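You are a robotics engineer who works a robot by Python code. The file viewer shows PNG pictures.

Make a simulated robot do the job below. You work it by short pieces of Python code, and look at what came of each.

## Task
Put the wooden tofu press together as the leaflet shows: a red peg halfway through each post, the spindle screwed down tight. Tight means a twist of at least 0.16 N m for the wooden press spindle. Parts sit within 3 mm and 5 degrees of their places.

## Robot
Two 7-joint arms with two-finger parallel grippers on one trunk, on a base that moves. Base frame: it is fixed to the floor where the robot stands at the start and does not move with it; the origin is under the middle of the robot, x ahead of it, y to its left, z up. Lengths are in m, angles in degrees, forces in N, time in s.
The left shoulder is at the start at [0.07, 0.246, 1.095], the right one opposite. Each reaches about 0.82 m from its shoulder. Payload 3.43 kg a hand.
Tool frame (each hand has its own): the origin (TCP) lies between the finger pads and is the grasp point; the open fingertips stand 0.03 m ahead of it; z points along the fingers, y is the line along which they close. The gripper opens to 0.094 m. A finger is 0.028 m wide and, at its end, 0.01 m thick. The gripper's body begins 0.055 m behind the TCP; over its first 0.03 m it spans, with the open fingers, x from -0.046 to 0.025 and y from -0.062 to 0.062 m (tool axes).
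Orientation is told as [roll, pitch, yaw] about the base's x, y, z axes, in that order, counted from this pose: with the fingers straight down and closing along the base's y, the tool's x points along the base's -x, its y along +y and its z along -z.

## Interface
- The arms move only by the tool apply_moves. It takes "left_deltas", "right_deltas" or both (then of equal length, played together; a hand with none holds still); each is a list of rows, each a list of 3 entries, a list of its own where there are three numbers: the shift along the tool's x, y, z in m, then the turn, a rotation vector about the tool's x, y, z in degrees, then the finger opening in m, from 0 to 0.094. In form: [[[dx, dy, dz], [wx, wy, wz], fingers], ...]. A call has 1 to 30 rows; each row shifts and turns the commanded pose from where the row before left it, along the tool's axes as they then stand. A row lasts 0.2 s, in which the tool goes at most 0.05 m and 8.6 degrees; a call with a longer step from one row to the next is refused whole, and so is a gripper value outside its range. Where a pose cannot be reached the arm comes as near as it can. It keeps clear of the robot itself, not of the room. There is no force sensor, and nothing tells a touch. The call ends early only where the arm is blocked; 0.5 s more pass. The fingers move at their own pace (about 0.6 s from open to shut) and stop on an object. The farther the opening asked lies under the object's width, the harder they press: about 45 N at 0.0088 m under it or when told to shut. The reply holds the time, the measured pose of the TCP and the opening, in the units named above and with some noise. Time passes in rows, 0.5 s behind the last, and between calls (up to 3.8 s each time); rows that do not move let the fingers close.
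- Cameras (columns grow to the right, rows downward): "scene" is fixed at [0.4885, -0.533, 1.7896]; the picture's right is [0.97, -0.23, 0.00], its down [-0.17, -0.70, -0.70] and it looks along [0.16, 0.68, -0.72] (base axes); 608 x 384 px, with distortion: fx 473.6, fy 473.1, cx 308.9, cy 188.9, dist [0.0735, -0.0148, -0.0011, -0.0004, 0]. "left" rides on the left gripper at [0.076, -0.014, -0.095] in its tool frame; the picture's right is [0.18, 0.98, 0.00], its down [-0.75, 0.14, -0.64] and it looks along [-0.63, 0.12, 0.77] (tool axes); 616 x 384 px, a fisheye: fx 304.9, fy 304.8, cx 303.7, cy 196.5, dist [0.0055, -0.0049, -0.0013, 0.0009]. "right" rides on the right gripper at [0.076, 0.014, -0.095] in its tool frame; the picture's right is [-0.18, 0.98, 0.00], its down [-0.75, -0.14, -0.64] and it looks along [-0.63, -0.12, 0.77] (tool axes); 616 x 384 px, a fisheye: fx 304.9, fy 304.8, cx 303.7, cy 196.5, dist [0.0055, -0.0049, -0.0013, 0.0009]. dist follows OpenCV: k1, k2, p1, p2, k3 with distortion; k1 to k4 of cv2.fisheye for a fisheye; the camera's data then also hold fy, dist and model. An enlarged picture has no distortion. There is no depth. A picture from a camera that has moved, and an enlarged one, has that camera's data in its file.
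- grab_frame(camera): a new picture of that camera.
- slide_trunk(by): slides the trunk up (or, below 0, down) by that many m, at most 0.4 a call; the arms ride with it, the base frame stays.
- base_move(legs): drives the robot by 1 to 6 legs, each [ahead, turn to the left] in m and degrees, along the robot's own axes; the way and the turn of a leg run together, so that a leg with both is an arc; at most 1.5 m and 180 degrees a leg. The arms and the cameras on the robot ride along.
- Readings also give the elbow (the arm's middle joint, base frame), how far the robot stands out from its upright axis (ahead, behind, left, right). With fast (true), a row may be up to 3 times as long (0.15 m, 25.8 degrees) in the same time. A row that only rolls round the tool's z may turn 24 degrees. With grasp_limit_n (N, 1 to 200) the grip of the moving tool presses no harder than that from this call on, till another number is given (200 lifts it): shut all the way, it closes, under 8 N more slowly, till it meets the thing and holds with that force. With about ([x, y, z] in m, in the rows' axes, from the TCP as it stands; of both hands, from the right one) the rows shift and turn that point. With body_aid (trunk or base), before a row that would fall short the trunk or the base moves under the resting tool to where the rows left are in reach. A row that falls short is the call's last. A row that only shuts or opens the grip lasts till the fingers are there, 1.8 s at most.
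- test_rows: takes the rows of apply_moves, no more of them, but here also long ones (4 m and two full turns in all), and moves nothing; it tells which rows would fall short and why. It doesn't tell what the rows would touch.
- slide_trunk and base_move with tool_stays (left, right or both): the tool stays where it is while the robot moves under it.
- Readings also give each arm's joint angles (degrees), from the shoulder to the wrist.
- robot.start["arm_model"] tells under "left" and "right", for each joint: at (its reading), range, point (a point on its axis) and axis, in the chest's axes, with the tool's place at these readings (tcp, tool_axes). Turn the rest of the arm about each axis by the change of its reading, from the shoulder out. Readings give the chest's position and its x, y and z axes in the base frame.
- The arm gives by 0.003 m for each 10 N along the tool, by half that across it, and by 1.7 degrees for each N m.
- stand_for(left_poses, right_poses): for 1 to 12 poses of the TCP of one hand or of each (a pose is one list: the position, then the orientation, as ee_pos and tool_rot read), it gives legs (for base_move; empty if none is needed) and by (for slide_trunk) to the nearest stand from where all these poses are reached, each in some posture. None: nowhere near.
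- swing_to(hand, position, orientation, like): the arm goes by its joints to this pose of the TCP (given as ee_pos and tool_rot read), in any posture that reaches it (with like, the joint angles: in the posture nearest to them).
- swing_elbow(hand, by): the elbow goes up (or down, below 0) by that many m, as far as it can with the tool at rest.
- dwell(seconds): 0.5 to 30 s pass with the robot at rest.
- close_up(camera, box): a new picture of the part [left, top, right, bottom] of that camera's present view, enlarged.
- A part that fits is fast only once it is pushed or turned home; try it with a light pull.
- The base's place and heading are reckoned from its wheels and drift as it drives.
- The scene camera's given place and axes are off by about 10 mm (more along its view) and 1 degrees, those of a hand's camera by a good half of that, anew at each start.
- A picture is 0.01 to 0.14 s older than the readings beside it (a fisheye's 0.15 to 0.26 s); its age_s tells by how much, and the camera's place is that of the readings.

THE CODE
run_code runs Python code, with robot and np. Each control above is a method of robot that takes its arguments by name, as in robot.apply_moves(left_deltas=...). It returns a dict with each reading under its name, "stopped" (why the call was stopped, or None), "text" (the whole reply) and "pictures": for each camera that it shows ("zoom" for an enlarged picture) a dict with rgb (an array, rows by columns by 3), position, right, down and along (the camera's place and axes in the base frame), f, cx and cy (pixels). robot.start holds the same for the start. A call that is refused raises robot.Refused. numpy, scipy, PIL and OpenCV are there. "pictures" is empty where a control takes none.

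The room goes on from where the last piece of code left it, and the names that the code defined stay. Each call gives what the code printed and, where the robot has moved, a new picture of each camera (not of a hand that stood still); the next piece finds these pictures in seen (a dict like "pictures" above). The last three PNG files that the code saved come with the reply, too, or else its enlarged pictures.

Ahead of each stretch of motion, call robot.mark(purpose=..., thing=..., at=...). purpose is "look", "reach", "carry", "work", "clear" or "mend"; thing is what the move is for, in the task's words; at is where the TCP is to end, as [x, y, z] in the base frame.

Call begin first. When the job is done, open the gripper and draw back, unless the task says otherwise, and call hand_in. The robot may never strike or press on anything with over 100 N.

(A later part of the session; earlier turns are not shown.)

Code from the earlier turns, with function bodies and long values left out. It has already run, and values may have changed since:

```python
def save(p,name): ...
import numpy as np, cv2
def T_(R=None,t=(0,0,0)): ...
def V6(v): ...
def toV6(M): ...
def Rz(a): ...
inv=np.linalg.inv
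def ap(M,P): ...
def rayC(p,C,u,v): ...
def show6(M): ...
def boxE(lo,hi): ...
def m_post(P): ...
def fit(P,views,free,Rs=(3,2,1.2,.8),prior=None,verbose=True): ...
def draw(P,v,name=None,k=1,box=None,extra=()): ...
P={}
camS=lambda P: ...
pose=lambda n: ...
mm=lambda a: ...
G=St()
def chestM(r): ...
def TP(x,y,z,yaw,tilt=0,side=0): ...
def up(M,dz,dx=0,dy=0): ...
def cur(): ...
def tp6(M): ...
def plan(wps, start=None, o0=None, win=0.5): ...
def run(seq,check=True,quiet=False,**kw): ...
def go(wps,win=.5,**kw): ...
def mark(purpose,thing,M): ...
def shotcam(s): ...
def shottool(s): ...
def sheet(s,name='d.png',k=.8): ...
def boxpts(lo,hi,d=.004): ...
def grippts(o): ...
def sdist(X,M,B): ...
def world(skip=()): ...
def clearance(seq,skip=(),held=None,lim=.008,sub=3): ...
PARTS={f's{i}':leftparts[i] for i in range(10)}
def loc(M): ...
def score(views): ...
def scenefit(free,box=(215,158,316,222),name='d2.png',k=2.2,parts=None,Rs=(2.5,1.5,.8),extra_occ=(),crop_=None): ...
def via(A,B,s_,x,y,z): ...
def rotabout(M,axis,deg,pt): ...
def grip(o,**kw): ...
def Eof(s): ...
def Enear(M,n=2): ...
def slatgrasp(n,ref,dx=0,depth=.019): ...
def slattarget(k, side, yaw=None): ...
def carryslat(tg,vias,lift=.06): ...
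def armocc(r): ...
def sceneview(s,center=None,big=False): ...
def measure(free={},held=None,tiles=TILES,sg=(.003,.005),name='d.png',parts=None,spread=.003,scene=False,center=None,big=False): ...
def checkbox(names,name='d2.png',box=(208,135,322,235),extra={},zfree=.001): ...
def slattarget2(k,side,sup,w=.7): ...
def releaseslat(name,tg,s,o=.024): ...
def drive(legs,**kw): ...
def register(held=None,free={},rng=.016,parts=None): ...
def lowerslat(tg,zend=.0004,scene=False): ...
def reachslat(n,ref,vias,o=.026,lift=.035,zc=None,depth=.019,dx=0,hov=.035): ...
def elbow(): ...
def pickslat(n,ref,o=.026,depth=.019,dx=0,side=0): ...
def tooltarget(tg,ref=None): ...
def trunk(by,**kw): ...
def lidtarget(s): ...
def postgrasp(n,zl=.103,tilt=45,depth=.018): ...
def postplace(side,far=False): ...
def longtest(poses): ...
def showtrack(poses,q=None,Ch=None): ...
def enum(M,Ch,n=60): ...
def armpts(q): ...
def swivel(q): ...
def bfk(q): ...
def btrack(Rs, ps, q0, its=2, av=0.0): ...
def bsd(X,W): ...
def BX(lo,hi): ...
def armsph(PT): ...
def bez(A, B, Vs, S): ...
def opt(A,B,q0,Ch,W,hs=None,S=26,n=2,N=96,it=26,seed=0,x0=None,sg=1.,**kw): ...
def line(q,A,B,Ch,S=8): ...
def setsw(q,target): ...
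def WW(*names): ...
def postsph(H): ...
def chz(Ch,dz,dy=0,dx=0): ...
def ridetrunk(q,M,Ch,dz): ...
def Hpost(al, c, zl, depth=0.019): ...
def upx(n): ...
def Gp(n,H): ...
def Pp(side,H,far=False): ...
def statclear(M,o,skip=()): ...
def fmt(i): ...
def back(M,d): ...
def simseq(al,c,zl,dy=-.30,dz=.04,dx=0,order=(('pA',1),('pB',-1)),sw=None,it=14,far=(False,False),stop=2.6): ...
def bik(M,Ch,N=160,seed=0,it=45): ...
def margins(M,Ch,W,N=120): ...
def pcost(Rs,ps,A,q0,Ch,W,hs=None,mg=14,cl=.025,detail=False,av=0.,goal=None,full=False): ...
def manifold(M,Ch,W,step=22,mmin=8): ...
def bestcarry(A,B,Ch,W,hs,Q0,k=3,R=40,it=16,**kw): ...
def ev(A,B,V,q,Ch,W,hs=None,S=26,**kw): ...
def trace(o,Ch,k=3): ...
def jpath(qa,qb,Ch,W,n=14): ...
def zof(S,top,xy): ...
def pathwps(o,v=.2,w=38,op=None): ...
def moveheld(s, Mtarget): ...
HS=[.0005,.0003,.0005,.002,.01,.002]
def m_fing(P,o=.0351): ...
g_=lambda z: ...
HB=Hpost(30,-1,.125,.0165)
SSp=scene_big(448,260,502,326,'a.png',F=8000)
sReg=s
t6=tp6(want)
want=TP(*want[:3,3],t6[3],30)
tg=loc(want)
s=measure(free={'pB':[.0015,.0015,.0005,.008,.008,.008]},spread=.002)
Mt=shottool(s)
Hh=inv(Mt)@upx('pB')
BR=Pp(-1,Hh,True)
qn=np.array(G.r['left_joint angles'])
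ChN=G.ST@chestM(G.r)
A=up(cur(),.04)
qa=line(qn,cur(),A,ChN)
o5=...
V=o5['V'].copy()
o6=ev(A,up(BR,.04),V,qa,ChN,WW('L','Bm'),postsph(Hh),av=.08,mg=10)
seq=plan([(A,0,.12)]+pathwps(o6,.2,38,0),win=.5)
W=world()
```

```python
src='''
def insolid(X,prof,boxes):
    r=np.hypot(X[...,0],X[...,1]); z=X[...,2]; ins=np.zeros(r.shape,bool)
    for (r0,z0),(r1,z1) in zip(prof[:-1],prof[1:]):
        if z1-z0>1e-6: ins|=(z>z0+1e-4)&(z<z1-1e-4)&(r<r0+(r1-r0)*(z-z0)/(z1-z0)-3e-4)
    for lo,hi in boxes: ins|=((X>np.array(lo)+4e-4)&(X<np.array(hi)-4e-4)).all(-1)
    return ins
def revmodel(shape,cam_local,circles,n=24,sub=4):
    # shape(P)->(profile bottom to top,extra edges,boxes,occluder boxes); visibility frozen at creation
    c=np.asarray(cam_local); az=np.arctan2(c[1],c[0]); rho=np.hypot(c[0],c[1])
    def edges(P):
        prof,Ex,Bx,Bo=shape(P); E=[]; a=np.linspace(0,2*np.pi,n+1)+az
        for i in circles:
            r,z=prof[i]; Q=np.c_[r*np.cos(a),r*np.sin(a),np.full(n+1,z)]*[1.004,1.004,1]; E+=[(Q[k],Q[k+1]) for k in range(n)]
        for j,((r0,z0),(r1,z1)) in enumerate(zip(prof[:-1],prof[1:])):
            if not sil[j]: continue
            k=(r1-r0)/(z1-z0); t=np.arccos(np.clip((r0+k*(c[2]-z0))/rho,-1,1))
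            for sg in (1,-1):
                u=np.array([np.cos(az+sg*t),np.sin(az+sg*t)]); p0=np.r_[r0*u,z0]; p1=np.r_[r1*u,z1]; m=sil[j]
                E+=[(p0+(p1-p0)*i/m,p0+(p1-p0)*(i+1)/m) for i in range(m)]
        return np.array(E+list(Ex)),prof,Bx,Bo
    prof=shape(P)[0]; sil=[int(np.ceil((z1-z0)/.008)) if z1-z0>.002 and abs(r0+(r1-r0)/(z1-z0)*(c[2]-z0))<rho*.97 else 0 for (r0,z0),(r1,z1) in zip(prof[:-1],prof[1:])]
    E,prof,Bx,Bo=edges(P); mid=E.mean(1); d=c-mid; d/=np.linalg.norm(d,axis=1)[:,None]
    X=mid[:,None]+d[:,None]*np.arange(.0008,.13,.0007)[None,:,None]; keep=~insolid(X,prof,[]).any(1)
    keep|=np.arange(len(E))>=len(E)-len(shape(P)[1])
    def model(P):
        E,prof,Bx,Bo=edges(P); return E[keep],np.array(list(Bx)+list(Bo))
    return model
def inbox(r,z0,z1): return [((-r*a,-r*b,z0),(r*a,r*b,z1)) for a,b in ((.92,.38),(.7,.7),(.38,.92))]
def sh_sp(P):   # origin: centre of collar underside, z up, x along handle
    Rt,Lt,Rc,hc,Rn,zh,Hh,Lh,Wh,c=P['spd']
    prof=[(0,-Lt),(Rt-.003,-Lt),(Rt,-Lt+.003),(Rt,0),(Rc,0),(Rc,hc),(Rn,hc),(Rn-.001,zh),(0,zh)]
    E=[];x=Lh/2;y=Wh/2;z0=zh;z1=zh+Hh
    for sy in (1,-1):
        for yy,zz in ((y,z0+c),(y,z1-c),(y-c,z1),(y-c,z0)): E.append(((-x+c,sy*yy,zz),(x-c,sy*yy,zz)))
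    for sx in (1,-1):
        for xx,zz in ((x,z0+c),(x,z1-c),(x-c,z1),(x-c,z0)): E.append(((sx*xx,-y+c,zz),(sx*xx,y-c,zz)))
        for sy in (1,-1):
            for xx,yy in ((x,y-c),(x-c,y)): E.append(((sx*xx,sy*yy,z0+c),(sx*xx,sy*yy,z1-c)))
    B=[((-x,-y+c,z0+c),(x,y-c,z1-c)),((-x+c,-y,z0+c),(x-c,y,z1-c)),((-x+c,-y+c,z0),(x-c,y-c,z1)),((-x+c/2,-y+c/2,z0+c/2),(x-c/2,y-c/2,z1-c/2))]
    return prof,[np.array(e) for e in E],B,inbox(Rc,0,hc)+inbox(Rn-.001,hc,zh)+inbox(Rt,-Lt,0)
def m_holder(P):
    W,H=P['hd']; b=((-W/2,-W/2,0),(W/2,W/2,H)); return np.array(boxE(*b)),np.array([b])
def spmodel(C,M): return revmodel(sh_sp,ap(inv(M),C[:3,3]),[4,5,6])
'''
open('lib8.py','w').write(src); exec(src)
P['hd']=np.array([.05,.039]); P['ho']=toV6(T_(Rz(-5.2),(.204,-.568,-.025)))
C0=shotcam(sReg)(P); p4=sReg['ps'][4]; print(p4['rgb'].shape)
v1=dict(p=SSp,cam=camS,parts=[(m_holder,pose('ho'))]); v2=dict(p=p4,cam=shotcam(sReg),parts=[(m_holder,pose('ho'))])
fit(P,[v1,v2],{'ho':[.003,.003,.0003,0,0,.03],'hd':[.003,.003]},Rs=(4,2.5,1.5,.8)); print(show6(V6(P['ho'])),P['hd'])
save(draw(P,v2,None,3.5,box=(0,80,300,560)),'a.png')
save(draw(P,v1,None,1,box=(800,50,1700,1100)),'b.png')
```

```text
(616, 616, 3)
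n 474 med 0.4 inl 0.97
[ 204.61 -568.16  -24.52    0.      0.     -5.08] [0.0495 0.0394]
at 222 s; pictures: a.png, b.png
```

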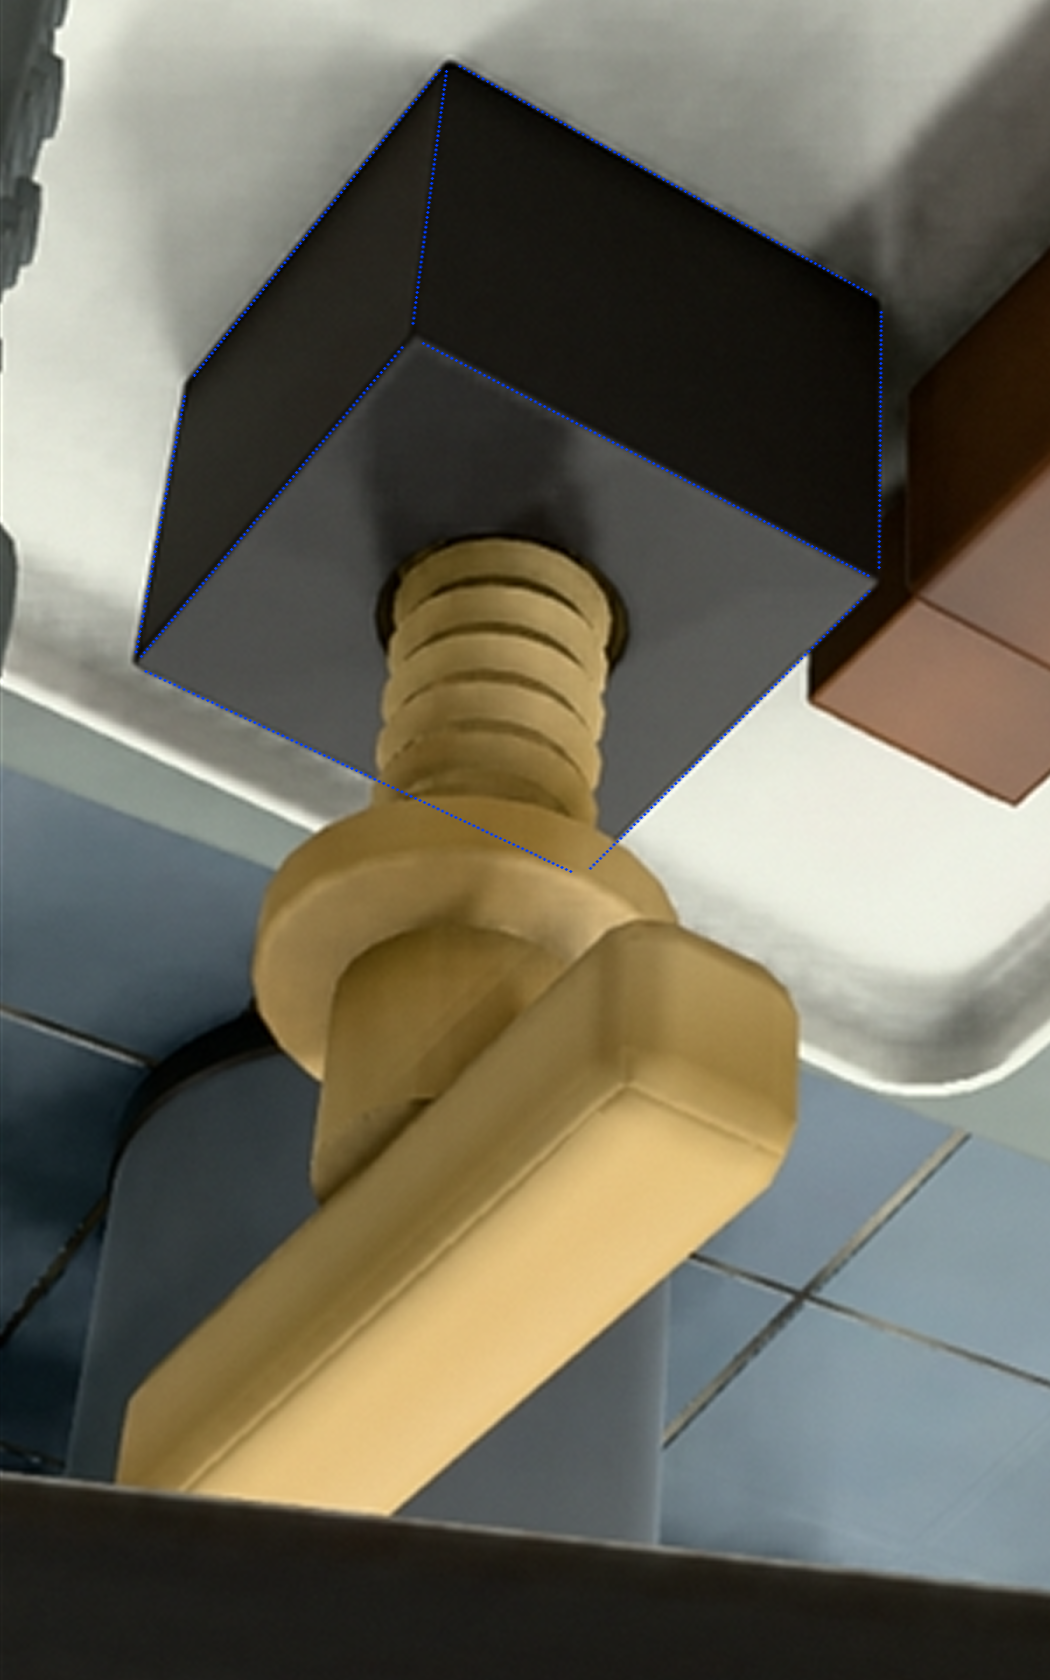

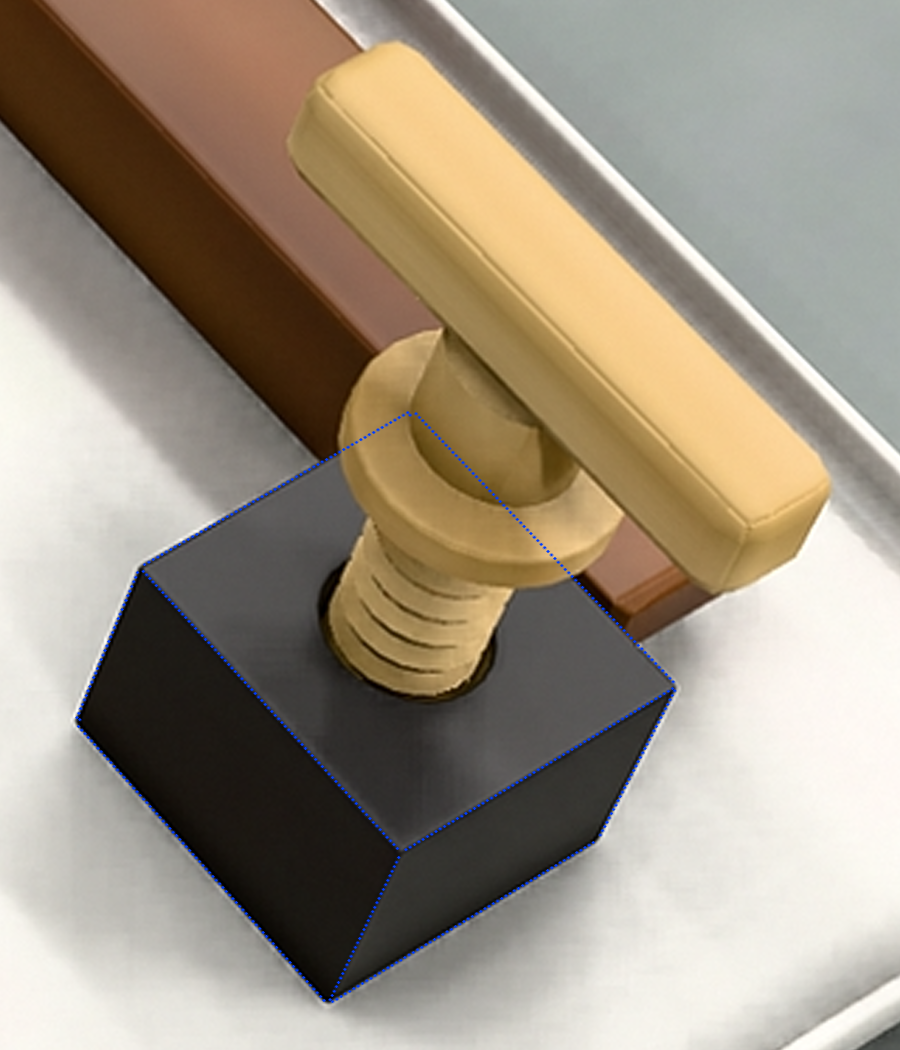

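```python
def tri2(r1,r2):
    A=np.zeros((3,3));b=np.zeros(3)
    for o,d in (r1,r2): M=np.eye(3)-np.outer(d,d); A+=M; b+=M@o
    return np.linalg.solve(A,b)
Cs=camS(P)
print(mm(tri2(rayC(SSp,Cs,1120,135),rayC(p4,C0,628/3.5,1087/3.5+80))))
# collar top centre and underside from the ellipse extremes
print(mm(tri2(rayC(SSp,Cs,1283,492),rayC(p4,C0,467/3.5,990/3.5+80))))
P['spd']=np.array([.0098,.075,.018,.007,.011,.025,.018,.080,.018,.002]); P['sp']=toV6(T_(Rz(84.8),(.2046,-.5682,.052)))
def spviews():
    M=V6(P['sp']); return [dict(p=SSp,cam=camS,parts=[(spmodel(Cs,M),pose('sp')),(m_holder,pose('ho'))]),dict(p=p4,cam=shotcam(sReg),parts=[(spmodel(C0,M),pose('sp')),(m_holder,pose('ho'))],occ=sReg['views'][4]['occ'],step=3)]
vs=spviews(); save(np.hstack([draw(P,vs[1],None,2.2,box=(0,80,300,560))[:1050],draw(P,vs[0],None,1,box=(800,50,1700,1100))]),'a.png')
```

```text
[ 201.7 -530.    96.8]
[ 204.2 -567.4   59.1]
at 222 s; pictures: a.png
```

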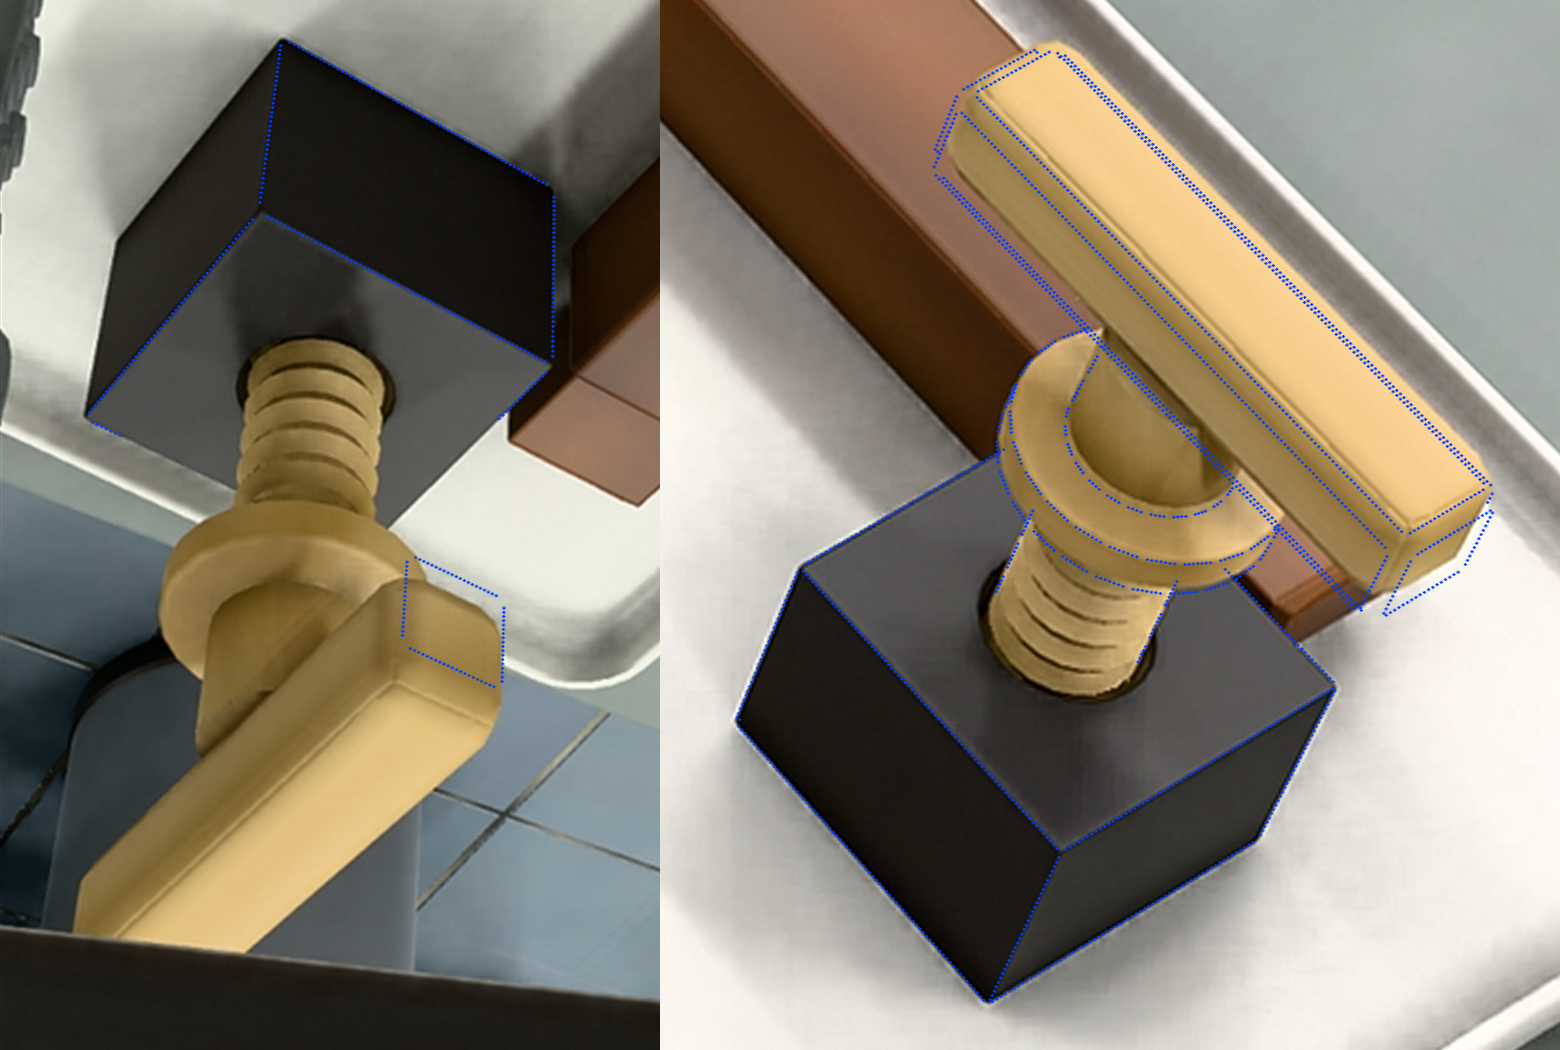

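```python
P['spd']=np.array([.0095,.075,.018,.007,.011,.0265,.017,.079,.018,.002]); P['sp']=toV6(T_(Rz(84.8),(.2046,-.5682,.053)))
def spviews():
    M=V6(P['sp']); return [dict(p=SSp,cam=camS,parts=[(spmodel(Cs,M),pose('sp')),(m_holder,pose('ho'))]),dict(p=p4,cam=shotcam(sReg),parts=[(spmodel(C0,M),pose('sp')),(m_holder,pose('ho'))],step=3)]
for k in range(2):
    vs=spviews(); sd,O=fit(P,vs,{'sp':[.001,.001,.002,.01,.01,.02],'spd':[.001,0,.001,.001,.001,.002,.002,.002,.001,.0005]},Rs=(1.5,1,.7))
print(show6(V6(P['sp'])),(P['spd']*1000).round(1))
save(np.hstack([draw(P,vs[1],None,2.2,box=(0,80,300,560))[:1050],draw(P,vs[0],None,1,box=(800,50,1700,1100))]),'a.png')
```

```text
n 1651 med 0.56 inl 0.88
n 1757 med 0.52 inl 0.94
[ 204.63 -568.11   53.12    0.01   -0.08   84.8 ] [ 9.9 75.  17.9  6.  10.8 28.5 15.9 77.2 15.8  0.2]
at 222 s; pictures: a.png
```

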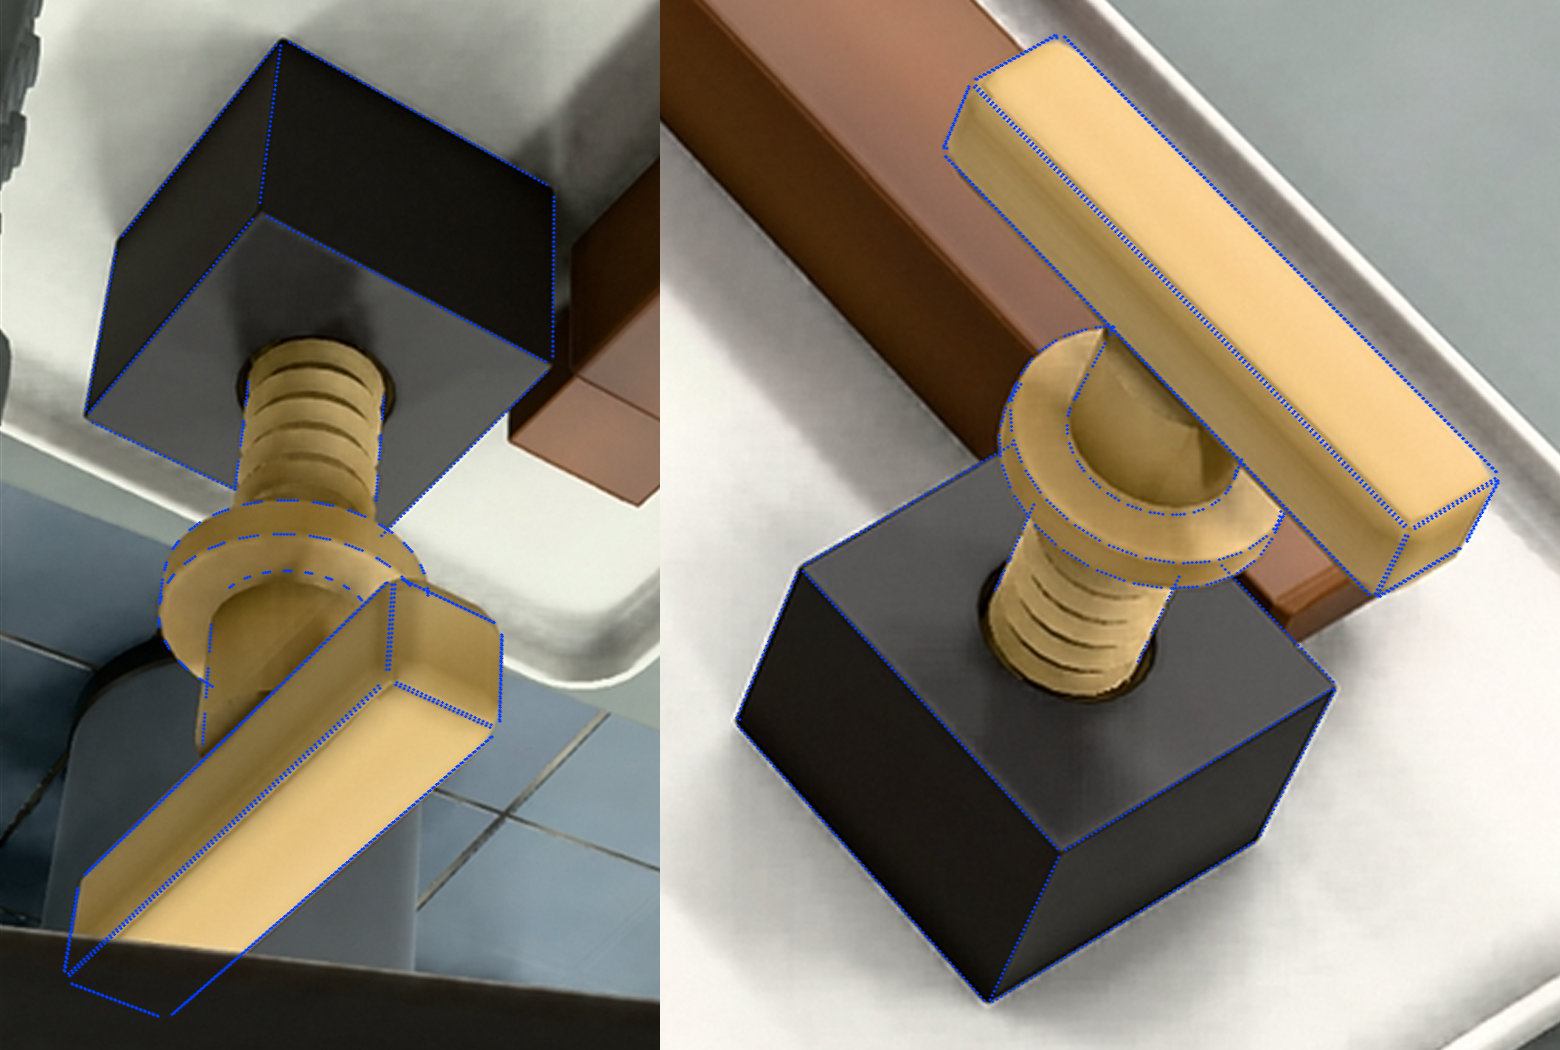

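```python
mark('carry','post',BR); run(seq); print(elbow(),swivel(np.array(G.r['left_joint angles'])))
G.E=np.eye(4)
TR_=[(466,80,616,230),(356,90,506,240),(466,170,616,320),(245,0,395,150),(245,100,395,250),(240,190,330,280)]
s=measure(free={'h':[.001,.0005,.001,.004,.015,.004]},held=(m_post,'h',G.flip),tiles=TR_,spread=.005)
```

```text
t 227.0 cmd [  28.67 -127.72  168.24    0.36  -59.44    0.63] open 0.0349 
  read-cmd [-1.64 -2.63 -1.92  0.14 -0.04 -0.14] fk-cmd [ 0.17 -2.27 -0.88  0.15 -0.02 -0.12] 
  q [140.0, 75.5, -112.0, 66.4, 77.0, -141.2, 3.7] chest [0.147, -0.0755, 1.1735]
[ -28.5 -362.   365.2] 61.46688247157246
scores [761, 695, 1211, 694, 528, 519]
n 1956 med 0.37 inl 0.81
seen [  29.84 -124.89  166.83   -1.23  -58.88   -0.29] seen-cmd [ 1.17  2.83 -1.41 -1.59  0.56 -0.92] seen-read [ 2.8  5.5  0.5 -1.7  0.5 -1.2]
h [-94.82  -1.    89.68 179.41  59.34 179.64] part [   2.06 -125.75   39.3    -0.44   -0.47   -0.8 ]
at 227 s; pictures: scene, left, d.png
```

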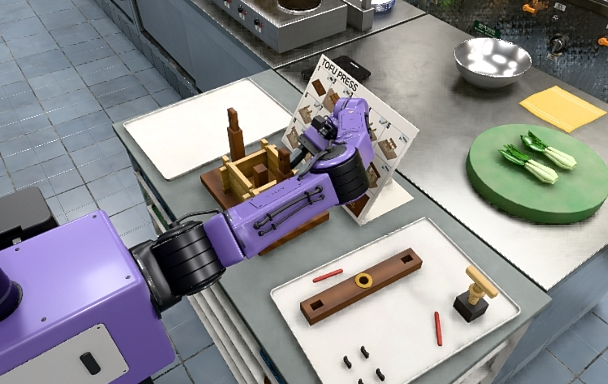

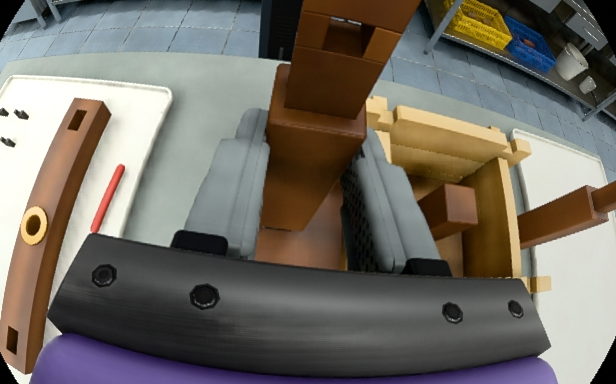

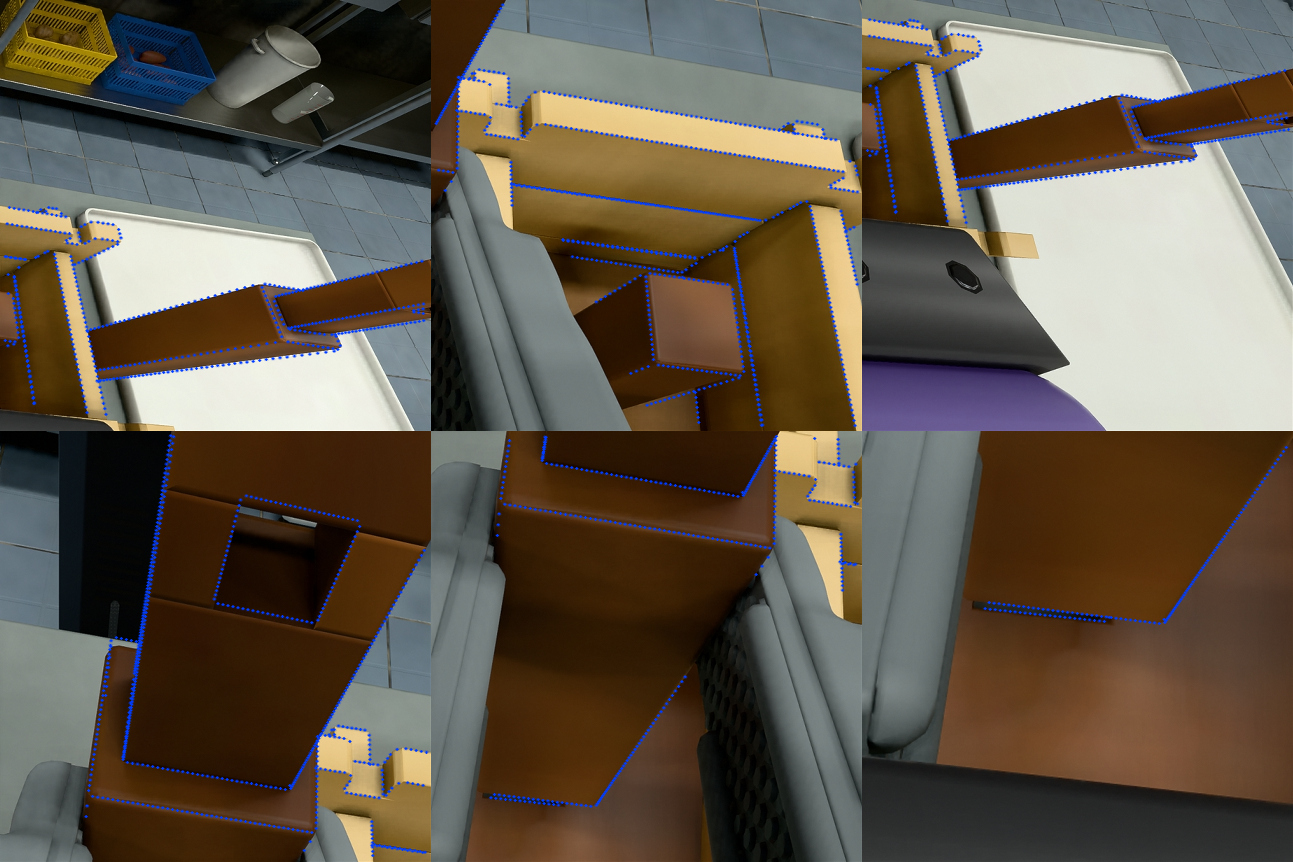

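```python
TR_=[(356,90,506,240),(466,130,616,280),(0,90,150,240),(245,0,395,150),(245,100,395,250),(240,190,330,280)]
G.E=np.eye(4)
s=measure(free={'h':[.001,.0005,.001,.004,.015,.004]},held=(m_post,'h',G.flip),tiles=TR_,spread=.002)
save(np.hstack([g_(s['ps'][5]),draw(P,s['views'][5],None,1)]),'a.png')
```

```text
scores [604, 597, 646, 609, 601, 606]
n 1302 med 0.39 inl 0.82
seen [  32.14 -123.74  166.24   -0.55  -59.7    -0.54] seen-cmd [ 3.47  3.98 -2.   -0.91 -0.26 -1.17] seen-read [ 5.1  6.6 -0.1 -1.  -0.3 -1.4]
h [-94.76  -1.    89.64 179.44  59.33 179.67] part [   2.55 -125.29   39.21   -0.55    0.37    0.08]
at 227 s; pictures: d.png, a.png
```

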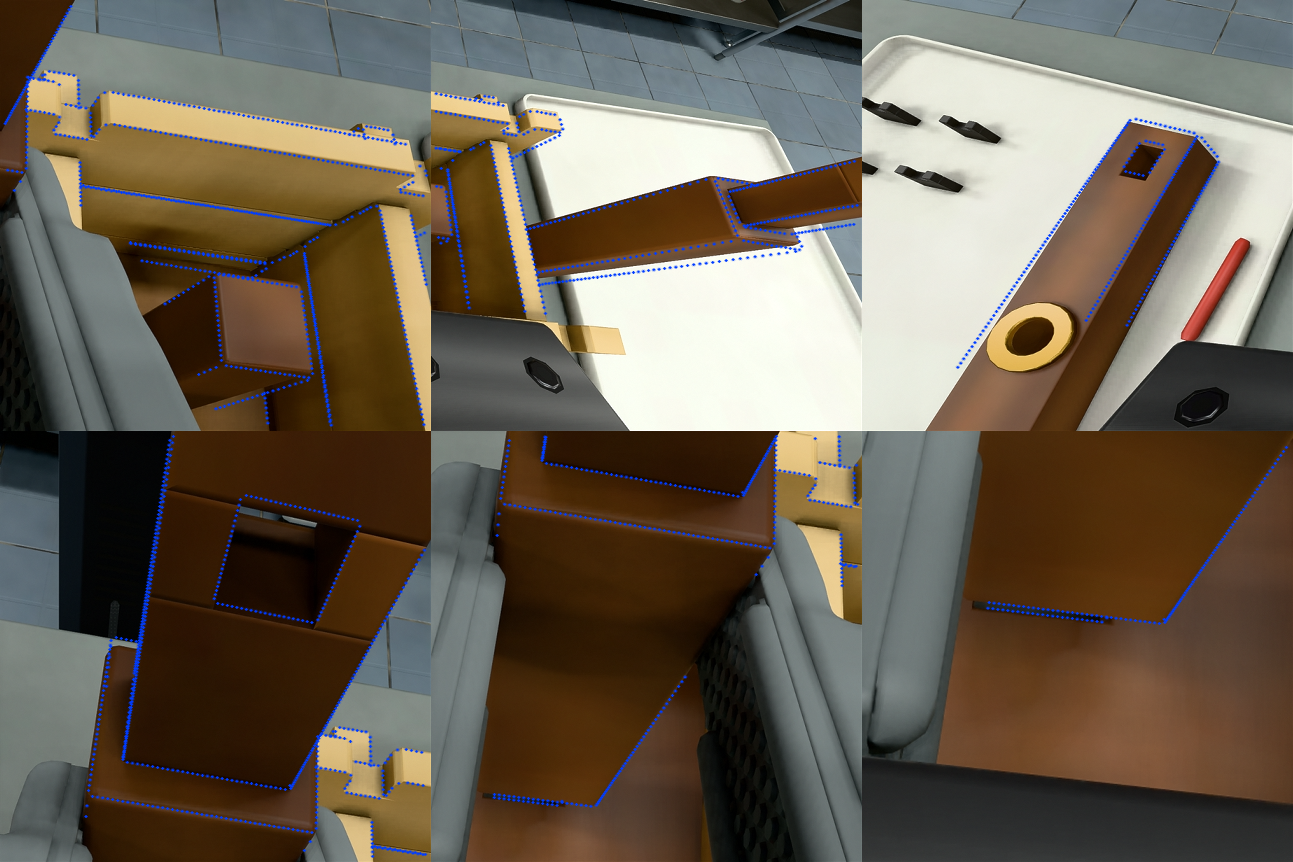

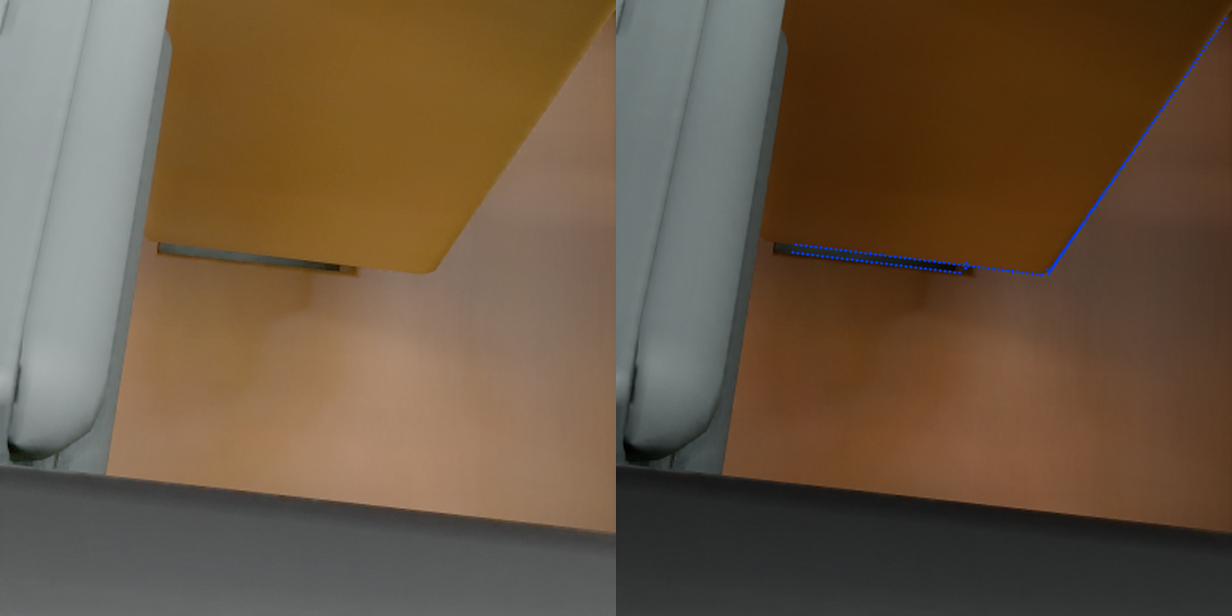

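```python
def refit(s,free={},starts=8,sp=(.003,.008),Rs=(5,3.5,2.5,1.5,1,.7),seed=0,held=True,name='d.png',sg=(.006,.012),extra=()):
    rg=np.random.default_rng(seed); k=s['key']; x0={n:P[n].copy() for n in [k]+list(free)}; best=None; vs=list(s['views'])+list(extra)
    for i in range(starts):
        for n in x0: P[n]=x0[n].copy()
        if i==1: P[k]=np.zeros(6)
        if i>1: P[k]=np.r_[rg.normal(size=3)*sp[0],rg.normal(size=3)*sp[1]]+(x0[k] if i%2 else 0)
        fit(P,vs,{k:[sg[0]]*3+[sg[1]]*3,**free},Rs=Rs,prior={k:np.zeros(6),**{n:x0[n] for n in free}},verbose=False)
        sc=score(vs); print(round(sc),tp6(shottool(s)))
        if best is None or sc>best[0]: best=(sc,{n:P[n].copy() for n in x0})
    P.update(best[1])
    if held:
        s['H']=V6(P['h']); s['part']=shottool(s)@V6(P['h'])@G.flip; print('part',show6(s['part']))
    Mt=shottool(s); print('seen',tp6(Mt),'-cmd',(tp6(Mt)-tp6(G.ST@s['K'])).round(2)); sheet(s,name,.7)
    G.E=Mt@inv(G.ST@s['K'])
print(G.E.round(4)); print((shottool(s)@inv(cur())).round(4))
refit(s,{'h':HS})
```

```text
[[ 1.     -0.0081  0.0045 -0.0035]
 [ 0.0081  0.9999 -0.0065  0.004 ]
 [-0.0044  0.0066  1.     -0.002 ]
 [ 0.      0.      0.      1.    ]]
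[[ 1.     -0.0016  0.0044  0.0025]
 [ 0.0015  0.9999  0.0103  0.0022]
 [-0.0045 -0.0103  0.9999 -0.0032]
 [ 0.      0.      0.      1.    ]]
1058 [  30.3  -124.79  167.55   -1.49  -58.94   -0.67]
1058 [  30.29 -124.78  167.55   -1.49  -58.93   -0.67]
1058 [  30.3  -124.79  167.55   -1.49  -58.94   -0.67]
1058 [  30.3  -124.79  167.55   -1.49  -58.94   -0.67]
542 [  43.73 -126.17  169.99    2.49  -61.21   -0.49]
1058 [  30.3  -124.79  167.55   -1.49  -58.94   -0.67]
1058 [  30.3  -124.79  167.55   -1.49  -58.94   -0.67]
1058 [  30.3  -124.79  167.55   -1.49  -58.94   -0.67]
part [   2.38 -126.1    40.12   -0.62   -0.39   -0.76]
seen [  30.3  -124.79  167.55   -1.49  -58.94   -0.67] -cmd [ 1.63  2.93 -0.69 -1.85  0.5  -1.3 ]
at 227 s; pictures: d.png
```

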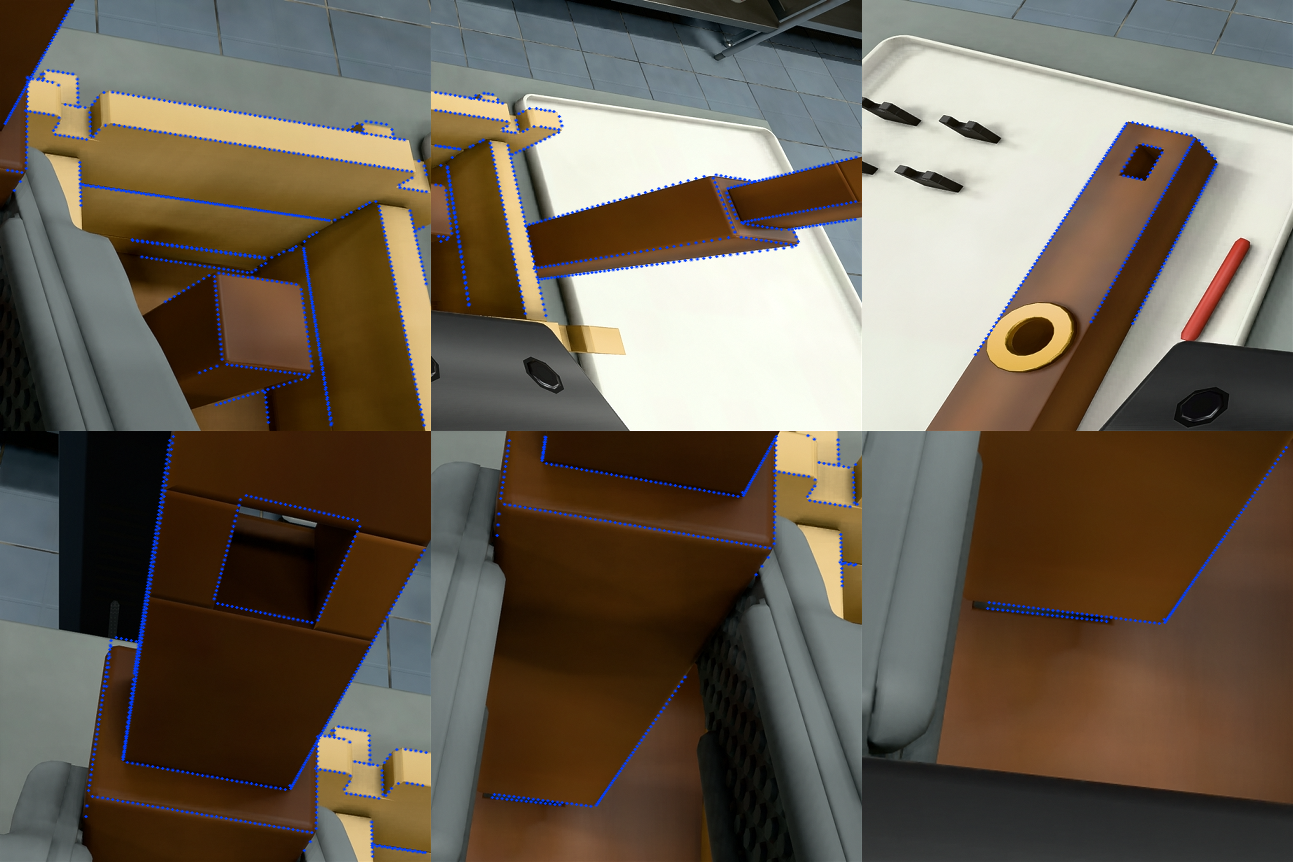

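```python
tg=moveheld(s,T_(None,(0,-.128,.0295))); print(tp6(tg))
go([(tg,0,.03)],win=.4)
s=measure(free={'h':HS},held=(m_post,'h',G.flip),tiles=TR_,spread=.002); refit(s,{'h':HS},starts=3)
save(np.hstack([g_(s['ps'][5]),draw(P,s['views'][5],None,1)]),'a.png')
```

```text
[  27.14 -130.63  157.43    2.2   -59.82    1.88]
t 228.2 cmd [  27.14 -130.63  157.43    2.2   -59.82    1.88] open 0.0349 
  read-cmd [ 0.32 -3.18 -0.62 -0.19 -0.02  0.18] fk-cmd [ 0.13 -3.1  -0.7  -0.13  0.02  0.02] 
  q [140.3, 76.0, -110.5, 66.4, 76.4, -140.5, 5.4] chest [0.147, -0.0756, 1.1735]
scores [577, 743, 718, 620, 599, 586]
n 1264 med 0.41 inl 0.84
seen [  27.28 -135.79  157.57    2.26  -60.05    2.59] seen-cmd [ 0.14 -5.16  0.14  0.06 -0.23  0.71] seen-read [-0.2 -2.   0.8  0.2 -0.2  1.1]
h [-94.78  -1.    89.63 179.44  59.34 179.67] part [  -3.11 -133.94   30.72    1.02    0.73    0.21]
1041 [  27.15 -127.04  157.86    1.77  -59.92    1.56]
1041 [  27.16 -127.04  157.86    1.77  -59.92    1.57]
1041 [  27.15 -127.04  157.86    1.77  -59.92    1.56]
part [  -2.93 -126.52   30.93    0.51    0.59    0.59]
seen [  27.16 -127.04  157.86    1.77  -59.92    1.57] -cmd [ 0.02  3.59  0.43 -0.43 -0.1  -0.31]
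at 228 s; pictures: scene, left, d.png, a.png
```

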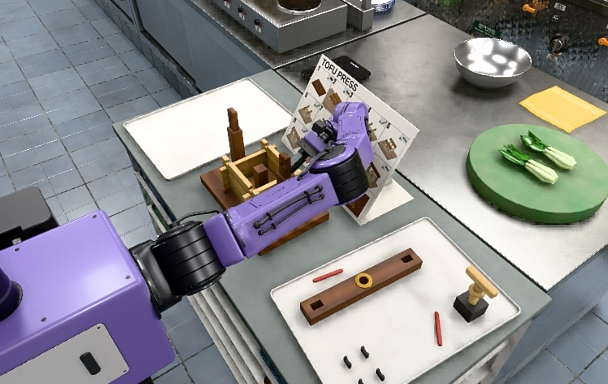

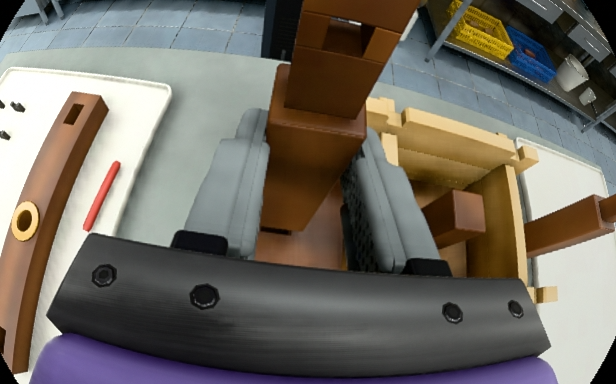

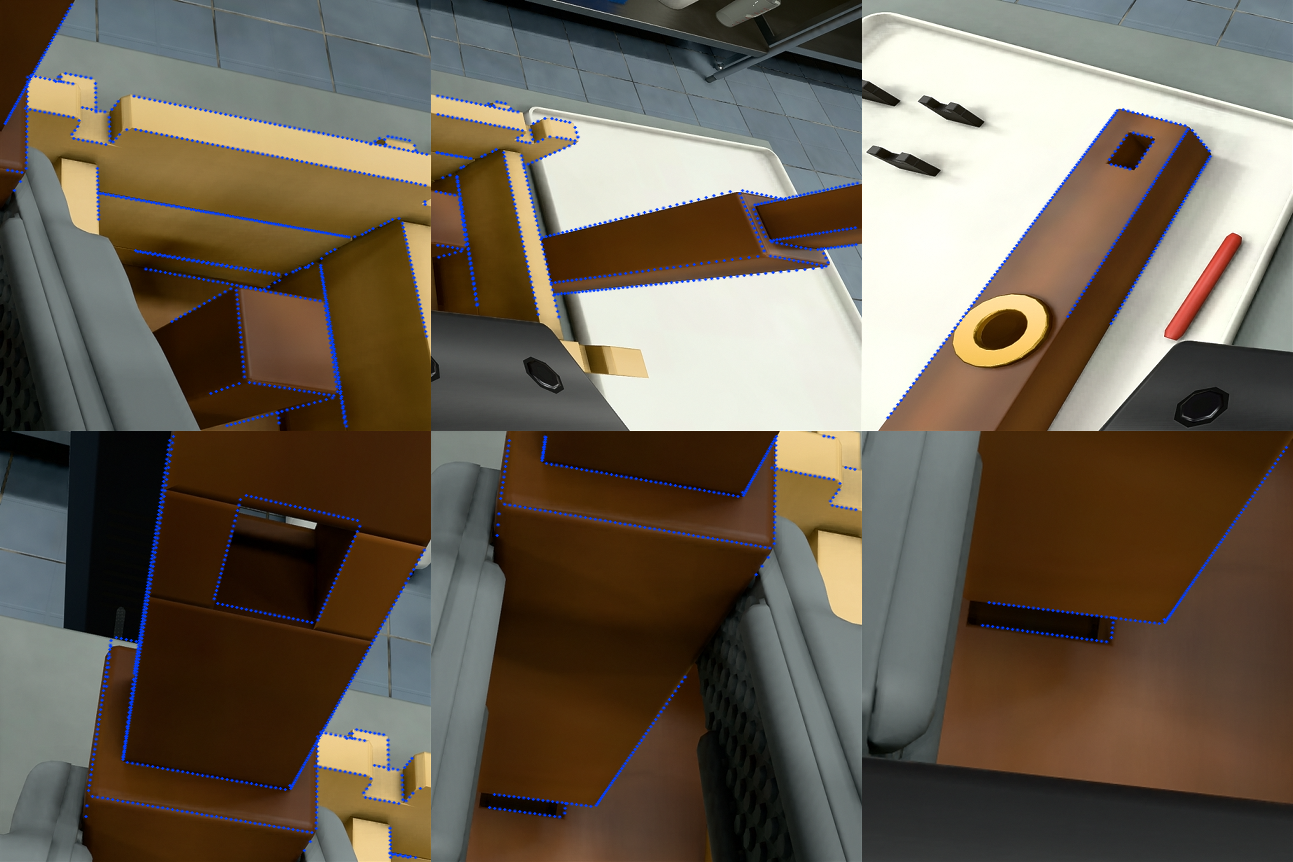

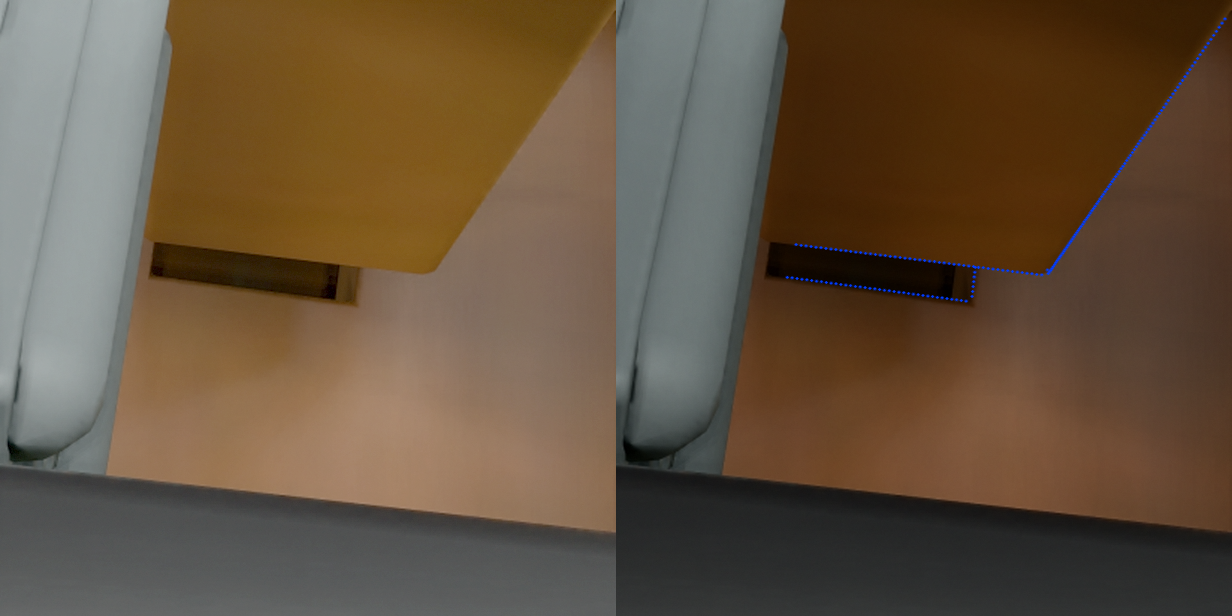

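```python
tip=ap(s['part'],(0,0,-.02)); print(mm(tip))
tg=up(cur(),-.002,-tip[0],-.128-tip[1])
go([(tg,0,.02)],win=.3)
s=measure(free={'h':HS},held=(m_post,'h',G.flip),tiles=TR_,spread=.002); refit(s,{'h':HS},starts=2)
save(np.hstack([g_(s['ps'][5]),draw(P,s['views'][5],None,1)]),'a.png'); print(mm(ap(s['part'],(0,0,-.02))))
```

```text
[  -3.1 -126.3   10.9]
t 229.7 cmd [  30.28 -132.28  155.43    2.2   -59.82    1.88] open 0.0349 
  read-cmd [ 0.17 -2.09 -0.42 -0.19 -0.02  0.18] fk-cmd [ 0.13 -2.88 -0.67 -0.23  0.01 -0.03] 
  q [140.7, 76.4, -110.5, 65.4, 77.1, -141.3, 6.5] chest [0.1471, -0.0756, 1.1735]
scores [1055, 761, 1053, 1060, 973, 1053]
n 1713 med 0.39 inl 0.81
seen [  30.48 -128.71  155.13    1.8   -59.74    1.49] seen-cmd [ 0.2   3.57 -0.3  -0.4   0.08 -0.39] seen-read [ 0.   5.7  0.1 -0.3  0.1 -0. ]
h [-94.73  -1.01  89.56 179.45  59.33 179.68] part [   0.83 -128.33   28.18    0.47    0.41    0.68]
1075 [  30.47 -128.7   155.13    1.8   -59.74    1.49]
1075 [  30.47 -128.7   155.13    1.8   -59.74    1.49]
part [   0.83 -128.33   28.2     0.47    0.42    0.67]
seen [  30.47 -128.7   155.13    1.8   -59.74    1.49] -cmd [ 0.19  3.58 -0.3  -0.4   0.08 -0.39]
[   0.7 -128.2    8.2]
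at 230 s; pictures: scene, left, d.png, a.png
```

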